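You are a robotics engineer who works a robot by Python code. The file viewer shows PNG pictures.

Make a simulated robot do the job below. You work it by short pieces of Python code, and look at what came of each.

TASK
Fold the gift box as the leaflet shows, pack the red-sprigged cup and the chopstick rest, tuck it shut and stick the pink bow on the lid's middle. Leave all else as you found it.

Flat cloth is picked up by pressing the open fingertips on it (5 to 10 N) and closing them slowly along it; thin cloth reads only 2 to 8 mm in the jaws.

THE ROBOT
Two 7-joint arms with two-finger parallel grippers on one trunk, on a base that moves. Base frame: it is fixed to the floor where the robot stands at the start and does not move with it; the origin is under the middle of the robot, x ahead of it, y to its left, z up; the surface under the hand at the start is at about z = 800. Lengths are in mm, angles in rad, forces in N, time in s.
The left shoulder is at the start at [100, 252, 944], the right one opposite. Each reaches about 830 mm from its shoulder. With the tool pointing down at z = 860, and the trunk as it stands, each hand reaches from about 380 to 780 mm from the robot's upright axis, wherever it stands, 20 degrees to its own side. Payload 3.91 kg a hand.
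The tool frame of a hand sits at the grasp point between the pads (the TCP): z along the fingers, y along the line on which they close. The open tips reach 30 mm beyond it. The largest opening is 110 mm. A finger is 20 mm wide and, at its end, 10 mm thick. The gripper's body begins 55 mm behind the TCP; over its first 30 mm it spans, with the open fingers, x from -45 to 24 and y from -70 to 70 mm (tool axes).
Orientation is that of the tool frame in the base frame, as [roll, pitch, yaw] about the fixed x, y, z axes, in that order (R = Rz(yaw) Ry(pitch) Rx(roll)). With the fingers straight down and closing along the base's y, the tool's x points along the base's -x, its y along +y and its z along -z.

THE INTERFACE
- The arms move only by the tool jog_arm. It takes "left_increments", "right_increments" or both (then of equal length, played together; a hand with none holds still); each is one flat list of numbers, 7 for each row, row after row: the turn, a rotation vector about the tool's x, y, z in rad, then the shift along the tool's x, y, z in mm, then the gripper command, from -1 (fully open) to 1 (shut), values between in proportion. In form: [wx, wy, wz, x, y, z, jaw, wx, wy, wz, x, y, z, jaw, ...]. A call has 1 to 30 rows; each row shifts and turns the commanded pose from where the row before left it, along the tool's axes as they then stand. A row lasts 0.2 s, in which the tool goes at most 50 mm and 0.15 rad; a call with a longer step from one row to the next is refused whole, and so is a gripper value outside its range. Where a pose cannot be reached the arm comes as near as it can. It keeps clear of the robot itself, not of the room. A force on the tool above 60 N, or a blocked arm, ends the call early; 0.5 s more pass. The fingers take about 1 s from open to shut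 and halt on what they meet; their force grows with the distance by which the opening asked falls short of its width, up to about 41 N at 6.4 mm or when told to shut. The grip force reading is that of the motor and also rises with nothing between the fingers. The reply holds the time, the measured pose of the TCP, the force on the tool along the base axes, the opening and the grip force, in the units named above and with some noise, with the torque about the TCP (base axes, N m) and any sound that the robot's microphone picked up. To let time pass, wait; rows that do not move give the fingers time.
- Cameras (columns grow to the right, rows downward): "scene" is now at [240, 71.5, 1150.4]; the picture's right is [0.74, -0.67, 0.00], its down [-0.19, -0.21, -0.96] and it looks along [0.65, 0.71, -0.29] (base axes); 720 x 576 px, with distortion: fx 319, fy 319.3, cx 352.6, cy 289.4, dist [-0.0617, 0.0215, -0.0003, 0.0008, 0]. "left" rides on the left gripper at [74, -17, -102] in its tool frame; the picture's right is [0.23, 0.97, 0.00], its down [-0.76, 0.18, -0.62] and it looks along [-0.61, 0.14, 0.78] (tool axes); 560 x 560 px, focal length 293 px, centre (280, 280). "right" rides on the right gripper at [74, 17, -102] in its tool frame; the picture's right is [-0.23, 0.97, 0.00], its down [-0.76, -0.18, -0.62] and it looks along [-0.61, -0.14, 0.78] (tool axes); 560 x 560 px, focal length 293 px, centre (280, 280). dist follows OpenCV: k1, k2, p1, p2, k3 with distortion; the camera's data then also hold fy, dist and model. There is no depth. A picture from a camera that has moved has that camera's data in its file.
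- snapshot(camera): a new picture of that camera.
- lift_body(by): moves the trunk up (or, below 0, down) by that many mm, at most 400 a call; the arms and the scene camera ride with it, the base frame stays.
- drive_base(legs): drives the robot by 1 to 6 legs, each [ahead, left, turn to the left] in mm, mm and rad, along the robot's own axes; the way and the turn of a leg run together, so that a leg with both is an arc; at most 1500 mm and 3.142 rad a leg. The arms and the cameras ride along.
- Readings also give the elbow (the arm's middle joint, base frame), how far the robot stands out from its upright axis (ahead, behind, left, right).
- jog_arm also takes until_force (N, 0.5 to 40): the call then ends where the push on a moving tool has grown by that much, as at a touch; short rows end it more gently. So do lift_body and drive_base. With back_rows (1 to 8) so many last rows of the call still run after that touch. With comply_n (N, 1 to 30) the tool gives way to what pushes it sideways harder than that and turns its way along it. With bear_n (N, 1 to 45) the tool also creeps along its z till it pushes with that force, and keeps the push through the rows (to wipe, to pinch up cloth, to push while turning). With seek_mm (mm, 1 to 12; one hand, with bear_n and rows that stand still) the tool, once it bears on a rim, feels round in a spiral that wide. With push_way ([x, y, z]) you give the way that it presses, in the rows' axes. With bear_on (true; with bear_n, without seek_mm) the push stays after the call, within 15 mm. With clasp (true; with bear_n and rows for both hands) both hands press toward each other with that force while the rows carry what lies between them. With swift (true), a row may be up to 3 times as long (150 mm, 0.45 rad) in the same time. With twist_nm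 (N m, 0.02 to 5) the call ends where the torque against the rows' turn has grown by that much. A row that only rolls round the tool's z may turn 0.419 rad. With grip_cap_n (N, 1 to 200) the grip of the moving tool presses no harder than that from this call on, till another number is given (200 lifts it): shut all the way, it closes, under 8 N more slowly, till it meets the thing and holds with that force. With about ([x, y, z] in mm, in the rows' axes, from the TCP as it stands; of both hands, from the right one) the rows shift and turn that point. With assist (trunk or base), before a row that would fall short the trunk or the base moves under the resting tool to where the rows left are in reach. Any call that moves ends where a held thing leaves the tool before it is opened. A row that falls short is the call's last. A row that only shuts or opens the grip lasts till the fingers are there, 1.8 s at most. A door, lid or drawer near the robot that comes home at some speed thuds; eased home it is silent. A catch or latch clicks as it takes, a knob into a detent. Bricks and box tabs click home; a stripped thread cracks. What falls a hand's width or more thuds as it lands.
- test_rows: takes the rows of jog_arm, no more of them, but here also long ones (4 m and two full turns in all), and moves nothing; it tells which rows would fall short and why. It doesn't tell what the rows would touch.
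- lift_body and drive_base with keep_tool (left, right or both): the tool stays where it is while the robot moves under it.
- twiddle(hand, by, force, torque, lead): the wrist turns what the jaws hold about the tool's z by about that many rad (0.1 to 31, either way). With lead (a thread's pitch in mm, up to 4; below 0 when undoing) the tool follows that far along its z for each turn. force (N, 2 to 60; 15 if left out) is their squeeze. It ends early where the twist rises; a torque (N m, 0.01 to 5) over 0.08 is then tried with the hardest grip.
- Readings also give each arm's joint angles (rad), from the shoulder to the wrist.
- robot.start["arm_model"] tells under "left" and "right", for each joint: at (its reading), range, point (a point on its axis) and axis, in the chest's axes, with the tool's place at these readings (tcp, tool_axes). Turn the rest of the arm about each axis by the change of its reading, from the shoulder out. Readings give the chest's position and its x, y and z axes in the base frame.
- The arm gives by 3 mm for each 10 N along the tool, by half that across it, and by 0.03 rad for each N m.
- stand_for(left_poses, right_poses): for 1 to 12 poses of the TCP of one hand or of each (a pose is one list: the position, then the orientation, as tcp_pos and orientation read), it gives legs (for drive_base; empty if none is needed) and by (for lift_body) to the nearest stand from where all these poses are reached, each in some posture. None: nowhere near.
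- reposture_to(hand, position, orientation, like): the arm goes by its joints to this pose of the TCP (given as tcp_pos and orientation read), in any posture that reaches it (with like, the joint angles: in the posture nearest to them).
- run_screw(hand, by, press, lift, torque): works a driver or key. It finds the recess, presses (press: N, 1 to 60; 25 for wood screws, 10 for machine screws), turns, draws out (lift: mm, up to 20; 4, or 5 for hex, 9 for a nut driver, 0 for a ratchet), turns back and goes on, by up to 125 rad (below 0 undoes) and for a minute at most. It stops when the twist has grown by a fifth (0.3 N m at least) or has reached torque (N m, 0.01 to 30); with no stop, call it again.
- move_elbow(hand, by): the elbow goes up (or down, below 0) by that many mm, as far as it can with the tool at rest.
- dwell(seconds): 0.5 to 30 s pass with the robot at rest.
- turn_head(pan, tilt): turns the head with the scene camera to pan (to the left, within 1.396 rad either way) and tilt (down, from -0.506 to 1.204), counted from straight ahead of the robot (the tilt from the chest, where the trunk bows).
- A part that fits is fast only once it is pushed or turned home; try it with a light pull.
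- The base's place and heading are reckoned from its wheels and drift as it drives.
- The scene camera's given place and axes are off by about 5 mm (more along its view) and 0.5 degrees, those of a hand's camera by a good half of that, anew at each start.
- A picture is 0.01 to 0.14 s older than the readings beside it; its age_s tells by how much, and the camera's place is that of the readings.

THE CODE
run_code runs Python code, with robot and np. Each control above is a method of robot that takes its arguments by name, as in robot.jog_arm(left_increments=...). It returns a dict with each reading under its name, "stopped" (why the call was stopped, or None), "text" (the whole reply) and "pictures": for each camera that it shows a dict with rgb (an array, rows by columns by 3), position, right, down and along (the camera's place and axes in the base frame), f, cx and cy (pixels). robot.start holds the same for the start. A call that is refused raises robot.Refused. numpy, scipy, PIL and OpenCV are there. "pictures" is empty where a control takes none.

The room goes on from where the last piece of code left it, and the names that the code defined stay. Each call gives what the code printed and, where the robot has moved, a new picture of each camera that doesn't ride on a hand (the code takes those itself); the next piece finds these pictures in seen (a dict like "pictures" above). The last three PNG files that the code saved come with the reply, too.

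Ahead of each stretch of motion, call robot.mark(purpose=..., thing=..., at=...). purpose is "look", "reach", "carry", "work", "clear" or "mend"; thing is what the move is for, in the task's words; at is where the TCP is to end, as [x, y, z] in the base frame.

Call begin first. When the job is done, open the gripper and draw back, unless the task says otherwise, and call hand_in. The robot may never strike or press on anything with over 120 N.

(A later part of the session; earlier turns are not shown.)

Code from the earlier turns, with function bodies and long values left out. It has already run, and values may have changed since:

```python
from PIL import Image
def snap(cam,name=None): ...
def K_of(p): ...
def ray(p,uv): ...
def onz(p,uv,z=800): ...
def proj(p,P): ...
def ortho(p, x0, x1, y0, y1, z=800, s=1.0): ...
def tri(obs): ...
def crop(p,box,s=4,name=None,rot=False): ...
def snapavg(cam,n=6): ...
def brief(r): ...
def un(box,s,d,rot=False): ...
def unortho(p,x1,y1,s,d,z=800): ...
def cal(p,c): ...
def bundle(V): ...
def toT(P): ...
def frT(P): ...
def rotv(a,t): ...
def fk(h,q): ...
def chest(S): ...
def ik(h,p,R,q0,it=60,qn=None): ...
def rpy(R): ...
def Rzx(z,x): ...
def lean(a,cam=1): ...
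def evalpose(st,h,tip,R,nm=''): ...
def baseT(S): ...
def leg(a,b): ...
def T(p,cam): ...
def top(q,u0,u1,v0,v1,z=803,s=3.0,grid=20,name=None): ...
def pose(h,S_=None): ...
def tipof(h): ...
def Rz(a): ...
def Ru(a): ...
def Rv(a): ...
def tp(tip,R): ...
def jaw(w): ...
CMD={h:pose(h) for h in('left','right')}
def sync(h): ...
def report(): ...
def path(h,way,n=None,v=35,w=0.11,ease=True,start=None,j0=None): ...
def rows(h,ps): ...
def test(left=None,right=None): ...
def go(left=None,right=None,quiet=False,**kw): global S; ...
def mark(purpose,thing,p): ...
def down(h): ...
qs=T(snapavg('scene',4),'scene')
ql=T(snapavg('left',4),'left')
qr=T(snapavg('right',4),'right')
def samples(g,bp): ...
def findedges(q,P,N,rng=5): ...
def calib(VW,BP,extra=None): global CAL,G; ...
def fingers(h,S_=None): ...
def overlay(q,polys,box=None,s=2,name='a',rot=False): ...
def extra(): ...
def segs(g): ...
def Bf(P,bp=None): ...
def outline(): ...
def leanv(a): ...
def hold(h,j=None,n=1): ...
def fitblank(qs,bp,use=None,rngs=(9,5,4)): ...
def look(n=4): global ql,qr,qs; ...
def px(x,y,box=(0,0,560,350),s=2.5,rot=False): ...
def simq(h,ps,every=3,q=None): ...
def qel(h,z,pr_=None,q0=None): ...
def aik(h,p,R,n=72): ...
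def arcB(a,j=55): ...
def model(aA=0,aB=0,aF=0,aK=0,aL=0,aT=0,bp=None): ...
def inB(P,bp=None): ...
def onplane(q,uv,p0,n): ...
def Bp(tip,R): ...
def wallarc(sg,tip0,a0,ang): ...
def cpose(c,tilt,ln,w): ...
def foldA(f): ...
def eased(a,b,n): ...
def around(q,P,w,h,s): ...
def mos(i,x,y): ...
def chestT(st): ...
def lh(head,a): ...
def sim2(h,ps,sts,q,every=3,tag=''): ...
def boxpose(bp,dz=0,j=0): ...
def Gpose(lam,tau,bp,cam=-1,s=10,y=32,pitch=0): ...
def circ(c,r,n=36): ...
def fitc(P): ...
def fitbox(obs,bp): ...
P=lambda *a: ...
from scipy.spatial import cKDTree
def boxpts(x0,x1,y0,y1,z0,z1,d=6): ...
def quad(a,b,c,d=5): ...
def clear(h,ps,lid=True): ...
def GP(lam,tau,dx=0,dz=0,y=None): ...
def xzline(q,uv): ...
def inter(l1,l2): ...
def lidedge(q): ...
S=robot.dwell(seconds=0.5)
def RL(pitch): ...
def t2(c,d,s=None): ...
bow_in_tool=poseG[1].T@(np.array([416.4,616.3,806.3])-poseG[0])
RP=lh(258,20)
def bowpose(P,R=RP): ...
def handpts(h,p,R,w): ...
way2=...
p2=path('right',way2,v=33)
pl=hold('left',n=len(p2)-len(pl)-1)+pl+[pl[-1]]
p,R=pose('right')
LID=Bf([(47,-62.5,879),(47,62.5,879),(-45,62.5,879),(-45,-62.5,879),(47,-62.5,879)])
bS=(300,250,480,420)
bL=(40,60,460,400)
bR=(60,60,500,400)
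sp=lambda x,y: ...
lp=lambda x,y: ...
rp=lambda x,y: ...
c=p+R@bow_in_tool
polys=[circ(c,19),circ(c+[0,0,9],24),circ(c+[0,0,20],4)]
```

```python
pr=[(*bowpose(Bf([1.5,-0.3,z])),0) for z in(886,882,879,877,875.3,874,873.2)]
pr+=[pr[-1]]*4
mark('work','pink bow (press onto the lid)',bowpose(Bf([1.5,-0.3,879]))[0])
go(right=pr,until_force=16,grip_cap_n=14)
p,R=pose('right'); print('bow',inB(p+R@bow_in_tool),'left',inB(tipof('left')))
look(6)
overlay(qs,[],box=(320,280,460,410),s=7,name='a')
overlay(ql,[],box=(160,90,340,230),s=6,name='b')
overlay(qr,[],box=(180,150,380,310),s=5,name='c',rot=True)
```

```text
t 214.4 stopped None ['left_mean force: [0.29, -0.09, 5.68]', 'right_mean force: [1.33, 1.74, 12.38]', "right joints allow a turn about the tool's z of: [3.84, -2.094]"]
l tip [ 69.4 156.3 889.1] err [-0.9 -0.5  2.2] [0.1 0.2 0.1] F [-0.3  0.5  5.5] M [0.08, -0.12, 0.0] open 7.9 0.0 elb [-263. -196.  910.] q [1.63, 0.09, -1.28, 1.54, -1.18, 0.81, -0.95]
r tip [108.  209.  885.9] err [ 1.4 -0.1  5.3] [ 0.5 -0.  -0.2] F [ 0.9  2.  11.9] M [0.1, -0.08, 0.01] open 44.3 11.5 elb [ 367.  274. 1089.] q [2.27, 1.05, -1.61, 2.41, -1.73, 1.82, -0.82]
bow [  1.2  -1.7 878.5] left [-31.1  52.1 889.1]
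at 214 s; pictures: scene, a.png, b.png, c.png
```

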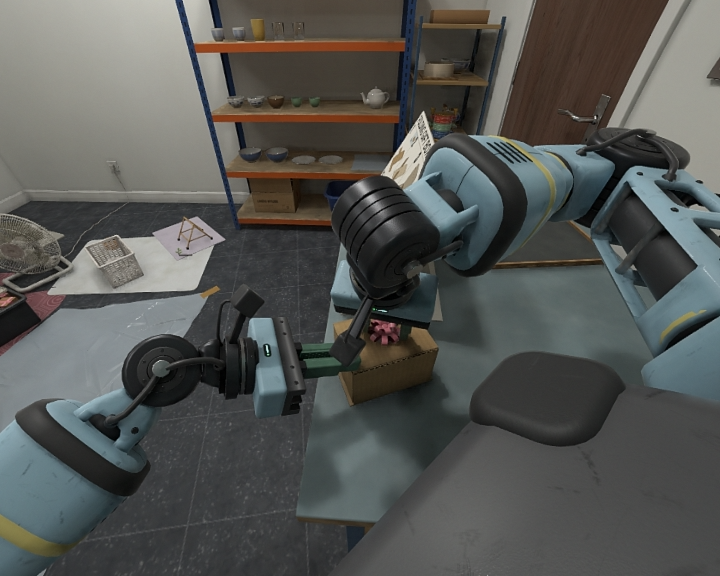

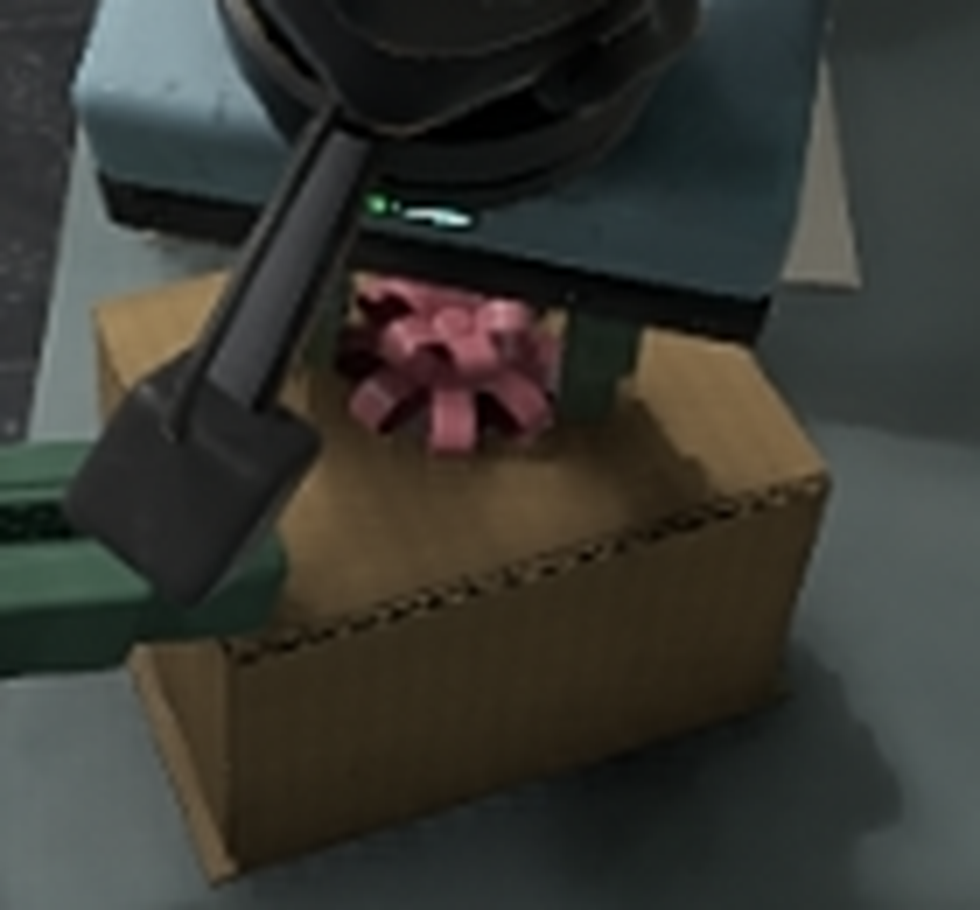

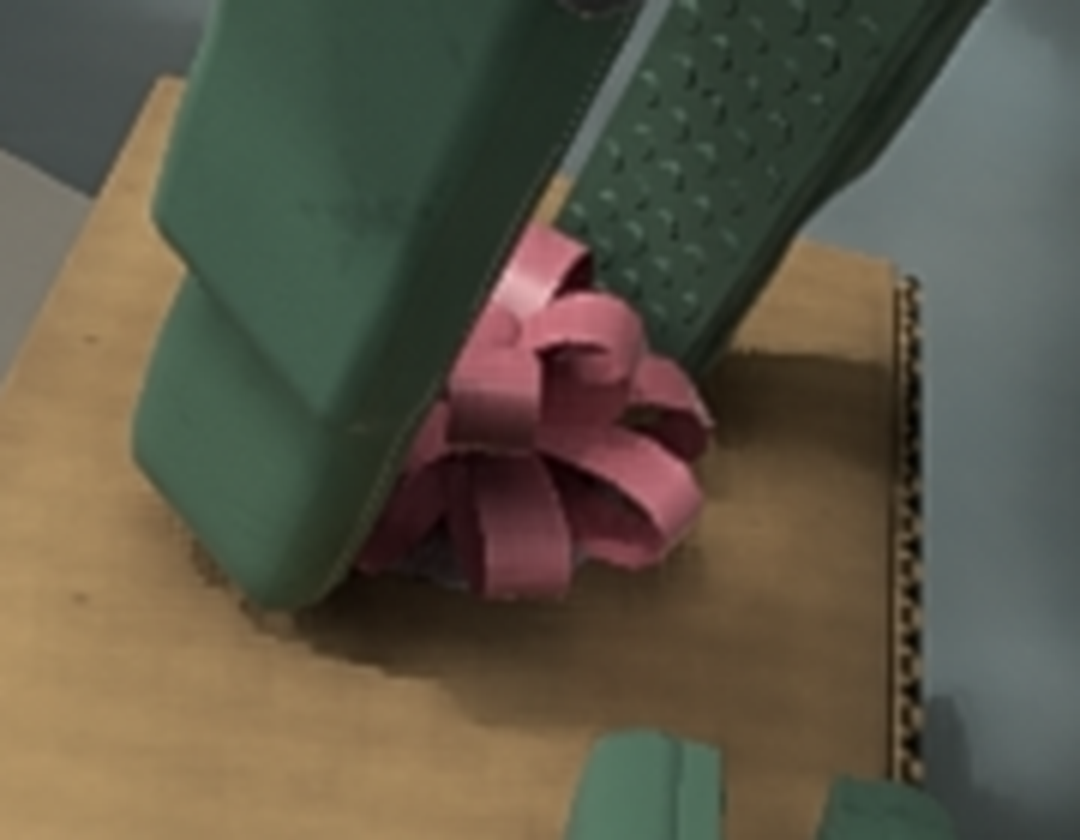

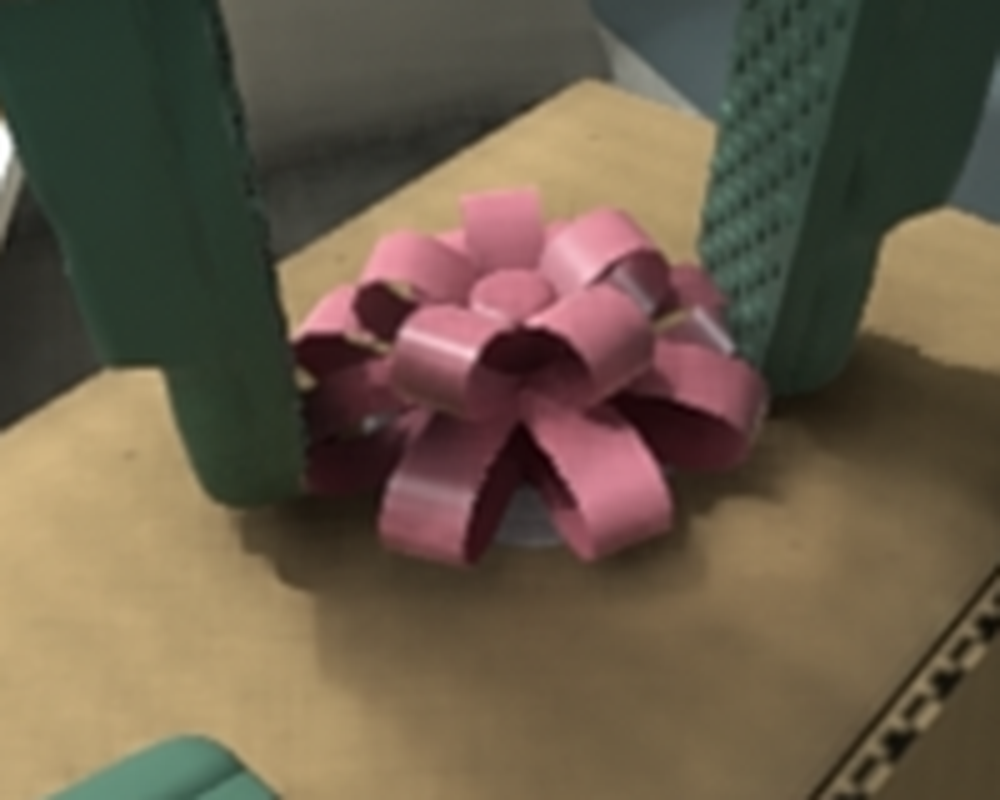

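```python
qlP=ql
mark('work','pink bow (light pull to check it)',bowpose(Bf([1.5,-0.3,880]))[0])
z=877.6
pr=hold('right',n=2)+[(*bowpose(Bf([1.5,-0.3,875.8])),0)]+[(*bowpose(Bf([1.5,-0.3,z])),0)]*4
for k in range(4):
    go(right=pr)
    p,R=pose('right'); b=inB(p+R@bow_in_tool); F=S['right_mean force'][2]; print('z',z,'bow',b,'F',F,S['right_force'][2])
    if F<-1.3 or b[2]>881 or S['stopped']: break
    z+=float(np.clip((F+2)/3.3,0.6,1.3)); pr=[(*bowpose(Bf([1.5,-0.3,z])),0)]*4
look(6)
overlay(qs,[],box=(320,280,460,410),s=7,name='a')
overlay(ql,[],box=(160,90,340,230),s=6,name='b')
overlay(qr,[],box=(180,150,380,310),s=5,name='c',rot=True)
```

```text
t 215.9 stopped None ['left_mean force: [0.39, 0.23, 5.4]', 'right_mean force: [-0.34, 0.68, 2.35]', "right joints allow a turn about the tool's z of: [3.84, -2.094]"]
l tip [ 69.2 156.6 889.1] err [-1.2 -0.3  2.2] [0.1 0.2 0.2] F [-0.1 -0.6  5. ] M [0.04, -0.08, 0.0] open 7.9 0.1 elb [-263. -196.  910.] q [1.63, 0.09, -1.28, 1.54, -1.18, 0.81, -0.95]
r tip [107.8 208.9 886. ] err [ 1.3 -0.1  1. ] [0.4 0.  0.1] F [ 0.4 -0.7  1.7] M [-0.02, -0.02, 0.04] open 44.3 11.5 elb [ 367.  274. 1089.] q [2.27, 1.05, -1.61, 2.41, -1.72, 1.82, -0.83]
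z 877.6 bow [  1.1  -1.5 878.6] F 2.35 1.7
t 216.8 stopped None ['left_mean force: [0.21, -0.16, 6.33]', 'right_mean force: [0.23, -0.15, -0.24]', "right joints allow a turn about the tool's z of: [3.84, -2.094]"]
l tip [ 69.3 156.8 889.1] err [-1.1 -0.1  2.2] [0.1 0.2 0.2] F [-0.3  0.2  5.5] M [0.07, -0.15, 0.02] open 7.9 0.1 elb [-263. -196.  910.] q [1.63, 0.09, -1.28, 1.54, -1.18, 0.81, -0.95]
r tip [107.9 208.7 886.1] err [ 1.3 -0.2 -0.1] [ 0.2 -0.   0.1] F [-0.2  0.1  0. ] M [0.03, -0.01, -0.01] open 44.3 11.4 elb [ 367.  274. 1089.] q [2.27, 1.05, -1.61, 2.41, -1.72, 1.82, -0.83]
z 878.9 bow [  0.9  -1.5 878.8] F -0.24 0.0
t 217.7 stopped None ['left_mean force: [-0.21, -0.16, 6.28]', 'right_mean force: [0.15, -0.04, 0.17]', "right joints allow a turn about the tool's z of: [3.84, -2.094]"]
l tip [ 69.3 156.8 889.1] err [-1.1 -0.1  2.2] [0.1 0.2 0.2] F [0.  0.4 5.9] M [0.05, -0.16, -0.01] open 7.9 0.2 elb [-263. -196.  910.] q [1.63, 0.09, -1.28, 1.54, -1.18, 0.81, -0.95]
r tip [107.2 209.  888.7] err [0.7 0.1 1.9] [0.2 0.  0.1] F [ 0.4 -0.   0.3] M [0.02, 0.0, 0.01] open 44.3 10.7 elb [ 367.  274. 1089.] q [2.28, 1.05, -1.61, 2.41, -1.72, 1.82, -0.83]
z 879.5 bow [  1.4  -1.  881.4] F 0.17 0.3
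at 218 s; pictures: scene, a.png, b.png, c.png
```

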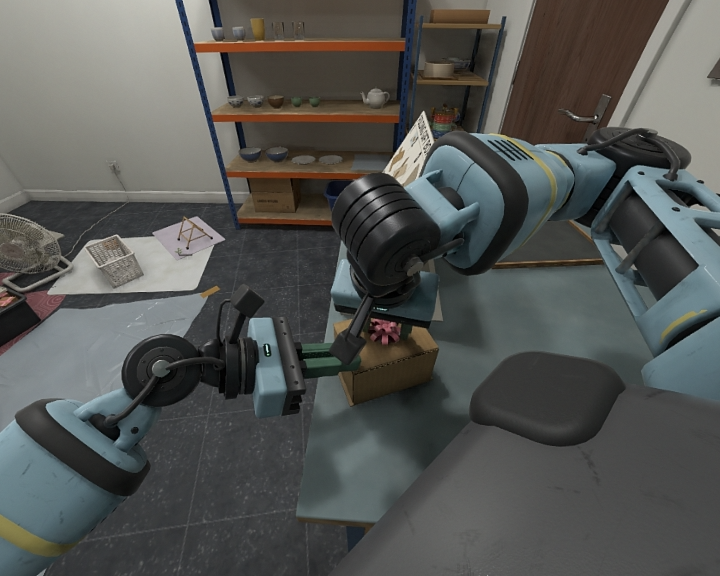

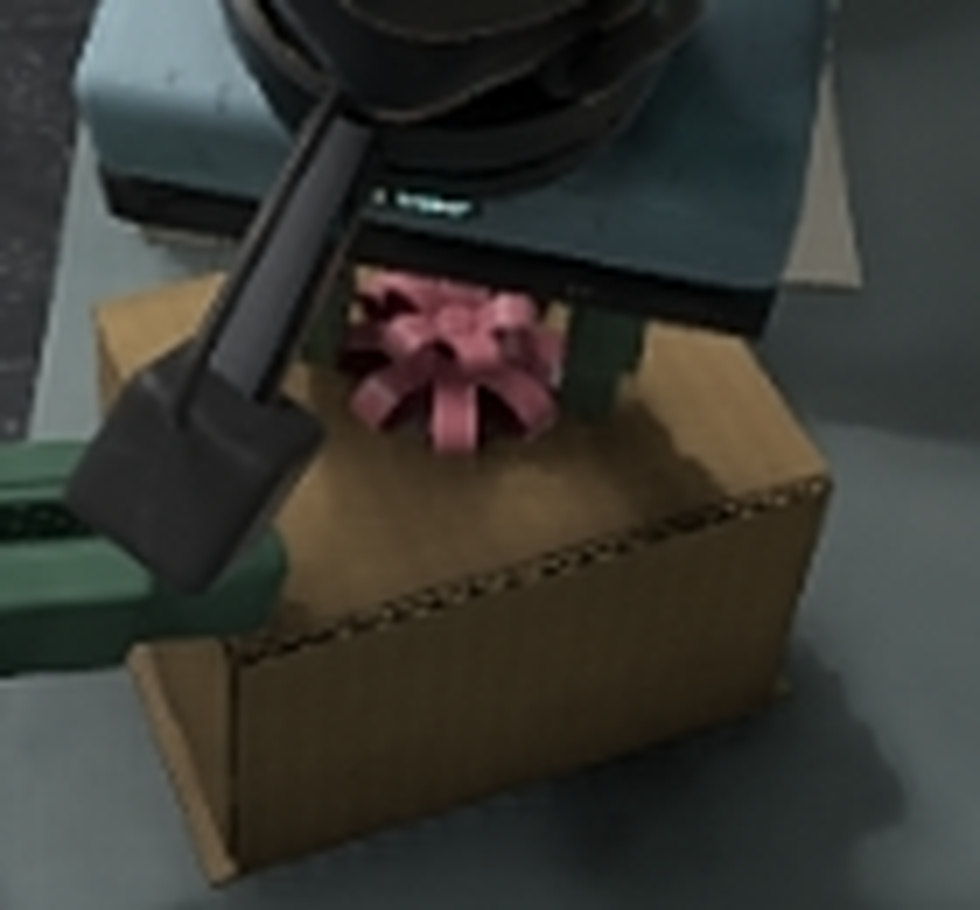

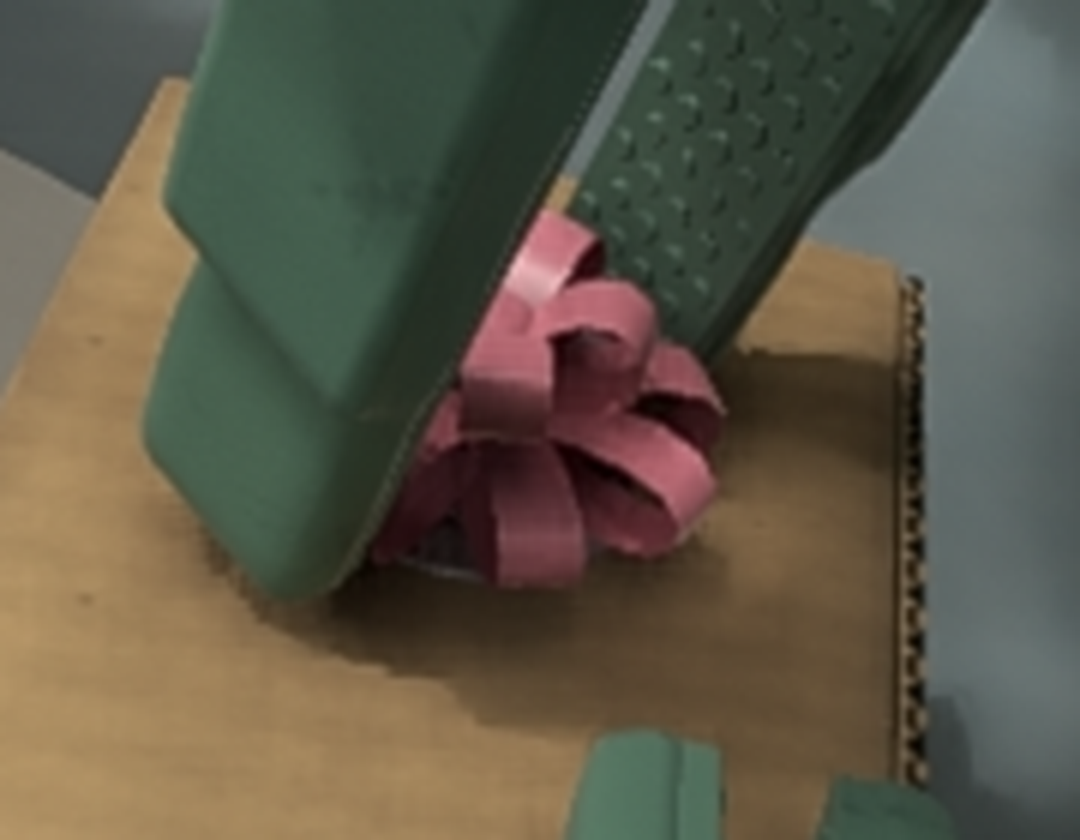

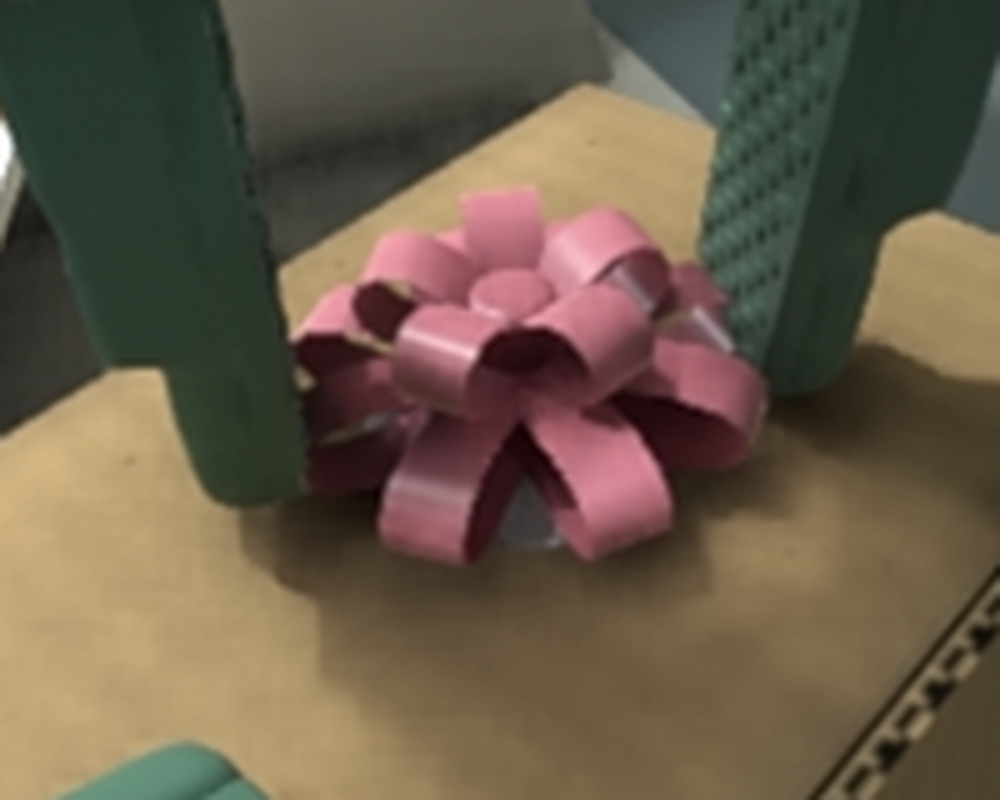

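```python
BW=lambda z:(*bowpose(Bf([1.3,-0.3,z])),0)
pr=[BW(z) for z in(884,889,889,884,879.5,877,875,873.5,872.7)]+[BW(872.7)]*10
mark('mend','pink bow (press onto the lid again)',BW(879)[0])
go(right=pr,until_force=20)
p,R=pose('right'); print('bow',inB(p+R@bow_in_tool)); look(4); qlP=ql; qrP=qr
overlay(ql,[],box=(160,90,340,230),s=6,name='a')
print([k for k in S if 'sound' in k or 'heard' in k], S['text'][-300:])
```

```text
t 221.7 stopped None ['left_mean force: [0.02, -0.05, 5.45]', 'right_mean force: [2.1, -0.46, 11.71]', "right joints allow a turn about the tool's z of: [3.84, -2.094]"]
l tip [ 69.  156.2 889.1] err [-1.3 -0.7  2.2] [0.1 0.4 0.2] F [-0.3 -0.1  6.2] M [0.05, -0.1, -0.01] open 7.9 0.0 elb [-263. -196.  910.] q [1.63, 0.09, -1.28, 1.54, -1.18, 0.81, -0.95]
r tip [107.9 209.7 886.2] err [1.2 0.8 6.1] [ 0.5  0.  -0.1] F [ 1.6 -1.3 13. ] M [0.01, -0.11, 0.0] open 44.3 11.6 elb [ 365.  274. 1086.] q [2.26, 1.05, -1.6, 2.41, -1.73, 1.82, -0.83]
bow [  1.9  -1.8 878.8]
[] ]
trunk travel left (down, up): [-326.0, 189.0]
robot x, y, heading: [646.3, -484.2, 2.645]
stands out: [535.0, 312.0, 319.0, 589.0]
chest position: [600.1, -452.8, 1073.2]
chest axes: [[-0.7449, 0.4026, -0.532], [-0.4752, -0.8799, -0.0005], [-0.4683, 0.2525, 0.8467]]
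head pan, tilt: [-0.723, 0.721]
at 222 s; pictures: scene, a.png
```

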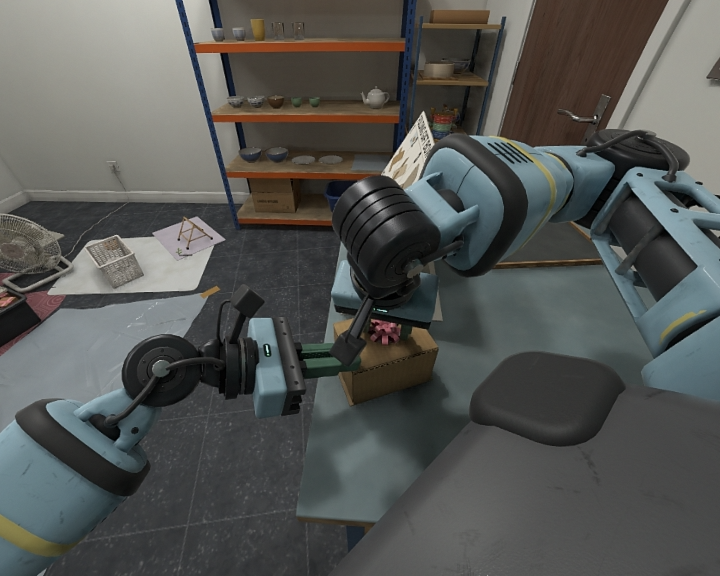

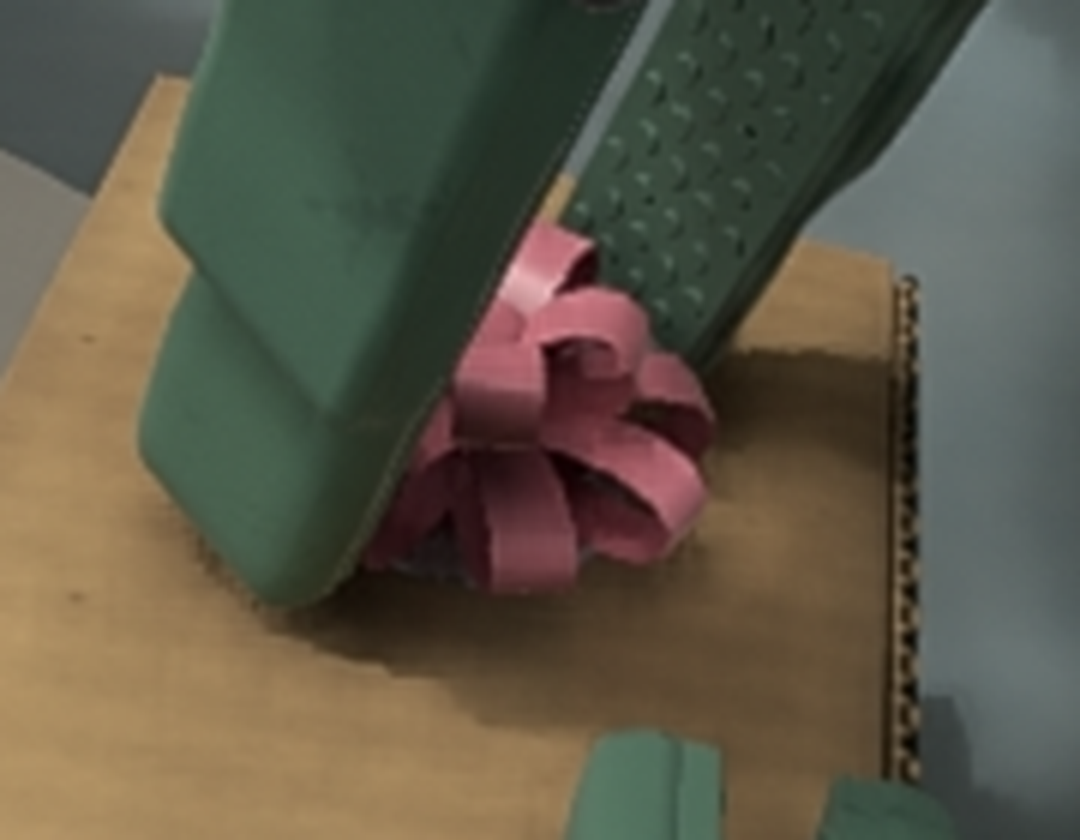

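```python
mark('work','pink bow (light pull to check it)',BW(880)[0])
go(right=[BW(875.5),BW(877.3)]+[BW(878.2)]*4)
p,R=pose('right'); b=inB(p+R@bow_in_tool); F=S['right_mean force'][2]; print('bow',b,'F',F)
if F>-1.2 and b[2]<880:
    go(right=[BW(878.2+0.35*k) for k in range(1,10)],until_force=float(max(F,0)+1.3))
    p,R=pose('right'); b=inB(p+R@bow_in_tool); print('bow',b)
look(6)
overlay(ql,[],box=(160,90,340,230),s=6,name='b')
overlay(qr,[],box=(180,150,380,310),s=5,name='c',rot=True)
```

```text
t 223.0 stopped None ['left_mean force: [0.06, 0.07, 6.27]', 'right_mean force: [-0.35, 0.82, 2.38]', "right joints allow a turn about the tool's z of: [3.84, -2.094]"]
l tip [ 68.9 156.8 889.1] err [-1.5 -0.2  2.2] [0.1 0.3 0.3] F [ 0.  -0.9  6.2] M [0.09, -0.13, 0.01] open 7.9 0.1 elb [-263. -196.  910.] q [1.63, 0.09, -1.28, 1.54, -1.18, 0.81, -0.95]
r tip [107.8 209.1 887. ] err [1.1 0.3 1.5] [0.2 0.  0.1] F [-0.3  0.8  2.8] M [0.06, 0.01, 0.0] open 44.3 11.5 elb [ 365.  274. 1086.] q [2.26, 1.05, -1.6, 2.41, -1.72, 1.82, -0.83]
bow [  1.3  -1.5 879.7] F 2.38
t 225.3 stopped None ["right joints allow a turn about the tool's z of: [3.84, -2.094]"]
l tip [ 69.  157.  889.7] err [-1.4  0.1  2.8] [0.1 0.3 0.3] F [0.4 0.9 5.9] M [0.05, -0.16, 0.01] open 7.9 0.1 elb [-263. -196.  910.] q [1.63, 0.09, -1.28, 1.54, -1.18, 0.81, -0.95]
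r tip [107.4 208.  888.7] err [ 0.7 -0.7  0. ] [ 0.2 -0.1  0. ] F [0.3 0.4 0.1] M [0.01, -0.0, 0.0] open 44.3 11.2 elb [ 366.  273. 1086.] q [2.27, 1.05, -1.6, 2.41, -1.72, 1.82, -0.83]
bow [  0.5  -0.8 881.4]
at 225 s; pictures: scene, b.png, c.png
```

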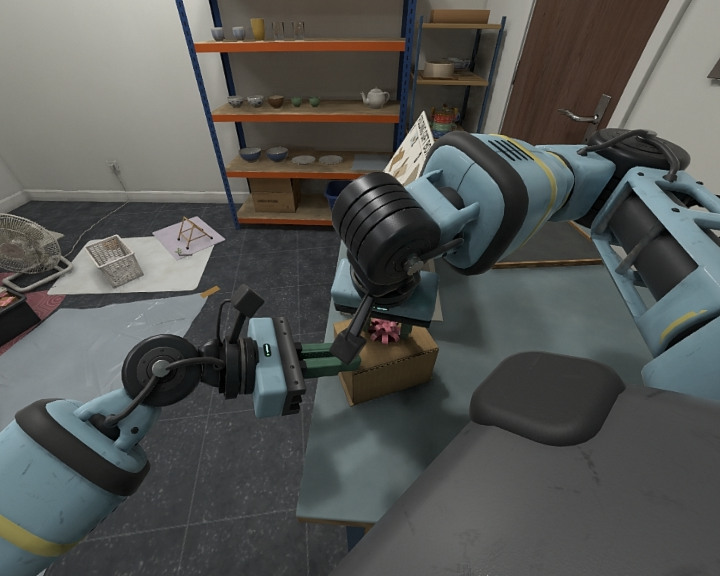

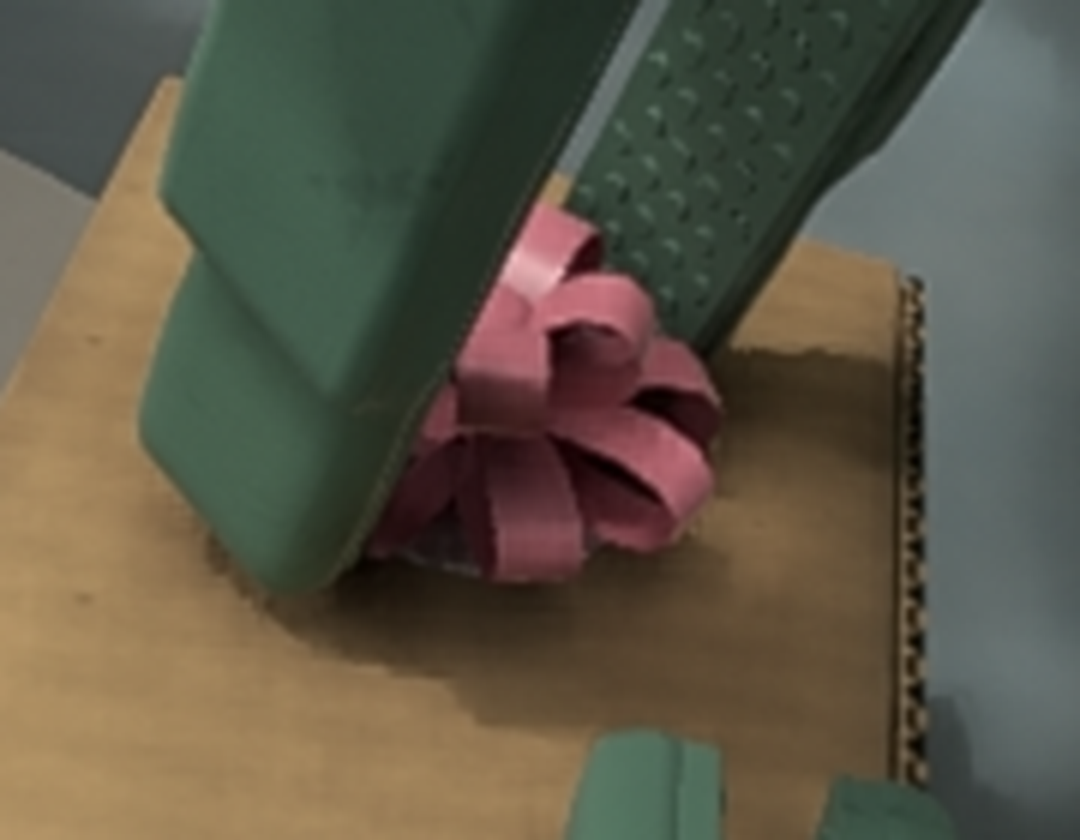

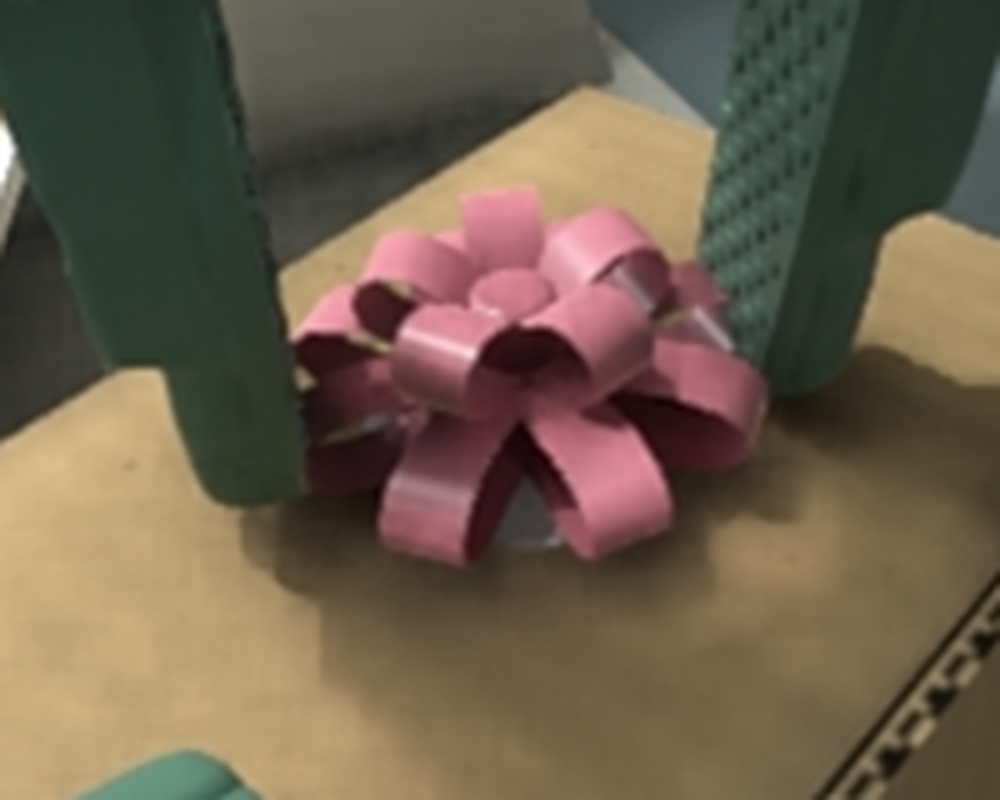

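```python
r=robot.snapshot(camera='left'); print(r.keys()); print(r['text'][:600])
look(16)
def gam(q,box,s,name,g=0.5,rot=False):
    im=crop(q,box,s); im=Image.fromarray((255*(np.array(im)/255.)**g).astype('uint8'))
    (im.rotate(180) if rot else im).save(name+'.png')
gam(ql,(200,145,290,205),12,'a'); gam(qlP,(200,145,290,205),12,'b'); gam(qr,(220,180,330,260),10,'c',rot=True)
```

```text
dict_keys(['stopped', 'text', 'taken', 'pictures'])
taken
at 225 s; pictures: a.png, b.png, c.png
```

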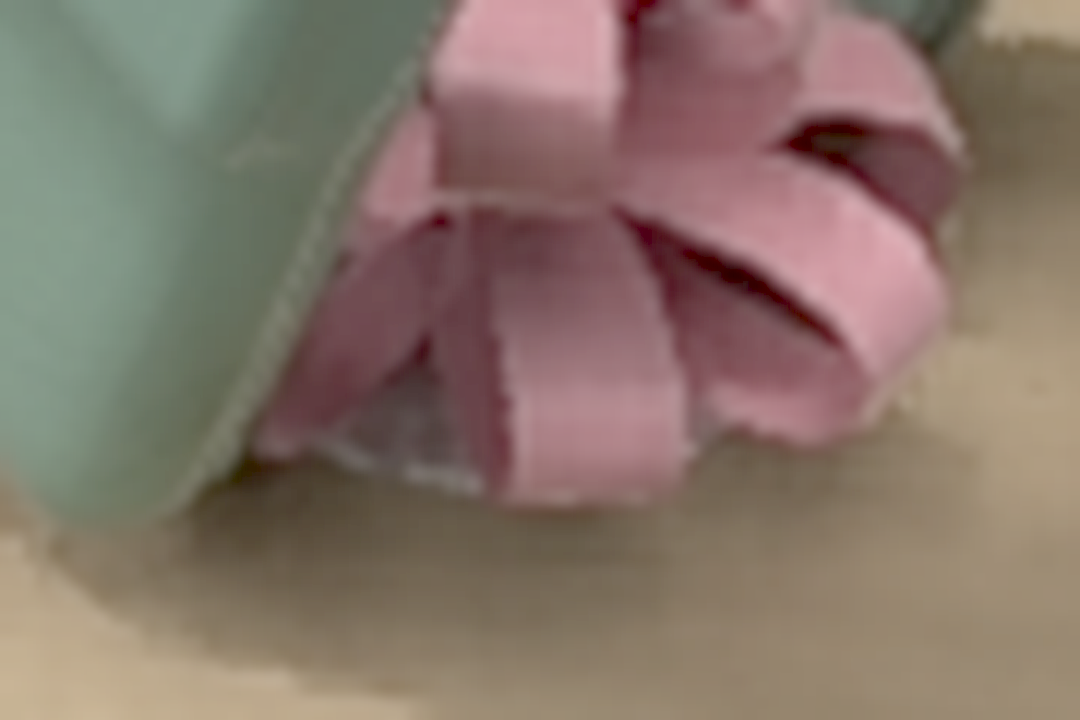

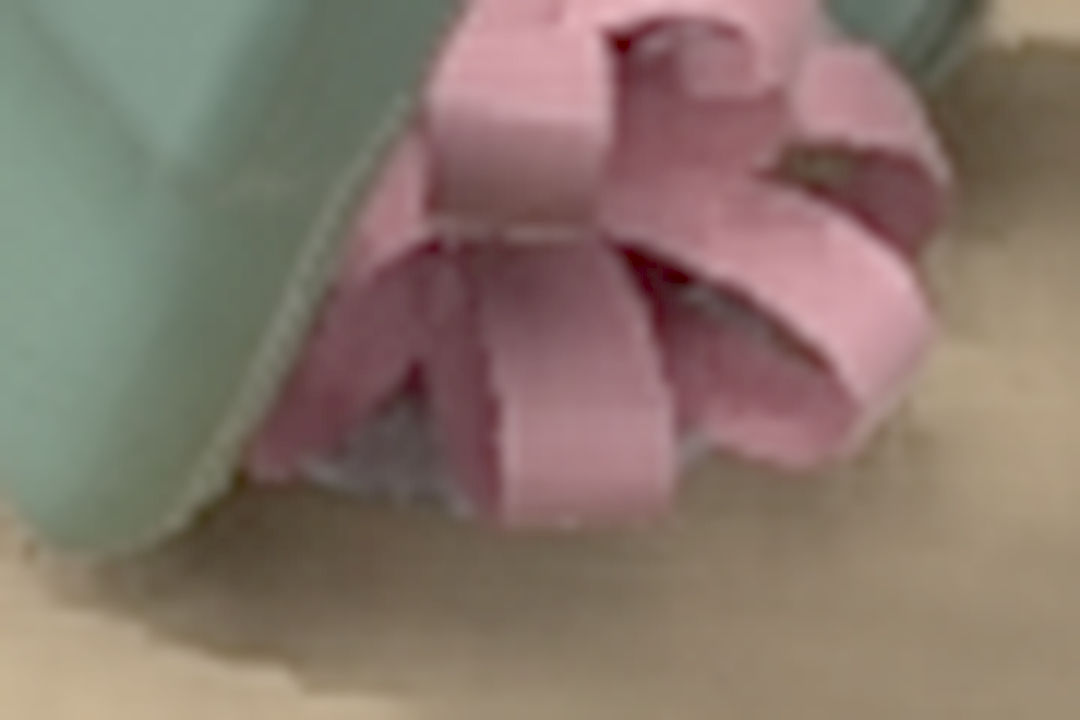

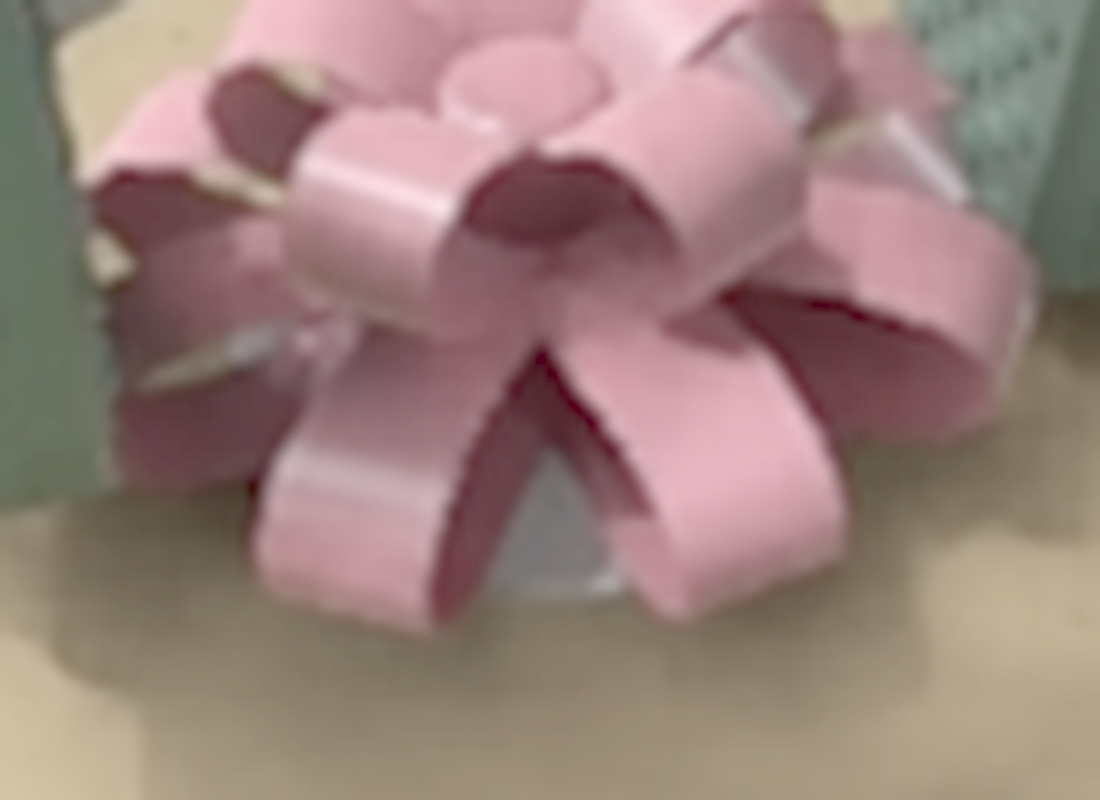

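```python
BW=lambda z:(*bowpose(Bf([1.3,0.2,z])),0)
pr=[BW(z) for z in(886,890,886,880.5,877,874.5,872.7)]+[BW(872.7)]*7
mark('mend','pink bow (press onto the lid again)',BW(879)[0])
go(right=pr)
look(4); qlP=ql
mark('clear','pink bow',BW(880)[0])
pr=[BW(876.2),BW(876.8)[:2]+(52,),BW(878.5)[:2]+(52,),BW(880)[:2]+(52,),BW(880)[:2]+(52,)]
go(right=pr)
p,R=pose('right'); print('hand',inB(p+R@bow_in_tool))
look(8); ql1,qr1,qs1=ql,qr,qs
overlay(qlP,[],box=(160,90,340,230),s=6,name='a')
overlay(ql,[],box=(160,90,340,230),s=6,name='b')
overlay(qr,[],box=(180,150,380,310),s=5,name='c',rot=True)
```

```text
t 228.2 stopped None ['left_mean force: [0.08, 0.34, 5.56]', 'right_mean force: [1.38, 1.51, 14.47]', "right joints allow a turn about the tool's z of: [3.84, -2.094]"]
l tip [ 69.3 156.4 889.7] err [-1.  -0.5  2.8] [0.1 0.4 0.3] F [-0.1  0.2  5.7] M [0.08, -0.13, 0.0] open 7.9 0.2 elb [-263. -196.  910.] q [1.63, 0.09, -1.28, 1.54, -1.18, 0.81, -0.95]
r tip [106.8 208.5 886.3] err [ 0.6 -0.4  6.2] [ 0.7  0.  -0.2] F [ 2.3  1.3 14.4] M [0.13, -0.11, -0.01] open 44.3 11.0 elb [ 365.  273. 1091.] q [2.28, 1.04, -1.62, 2.41, -1.73, 1.82, -0.82]
t 229.5 stopped None ["right joints allow a turn about the tool's z of: [3.84, -2.094]"]
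l tip [ 69.  157.  889.7] err [-1.4  0.1  2.8] [0.1 0.3 0.3] F [-0.9  0.7  5.8] M [0.06, -0.11, -0.02] open 7.9 0.1 elb [-259. -196.  911.] q [1.63, 0.09, -1.28, 1.54, -1.18, 0.81, -0.95]
r tip [108.7 207.7 889. ] err [ 2.6 -0.8  1.7] [ 0.2  0.1 -0.1] F [-0.3  0.1  0.1] M [0.01, 0.04, -0.01] open 52.4 0.0 elb [ 365.  272. 1090.] q [2.28, 1.04, -1.61, 2.41, -1.72, 1.82, -0.83]
hand [ -0.3  -1.9 881.7]
at 230 s; pictures: scene, a.png, b.png, c.png
```

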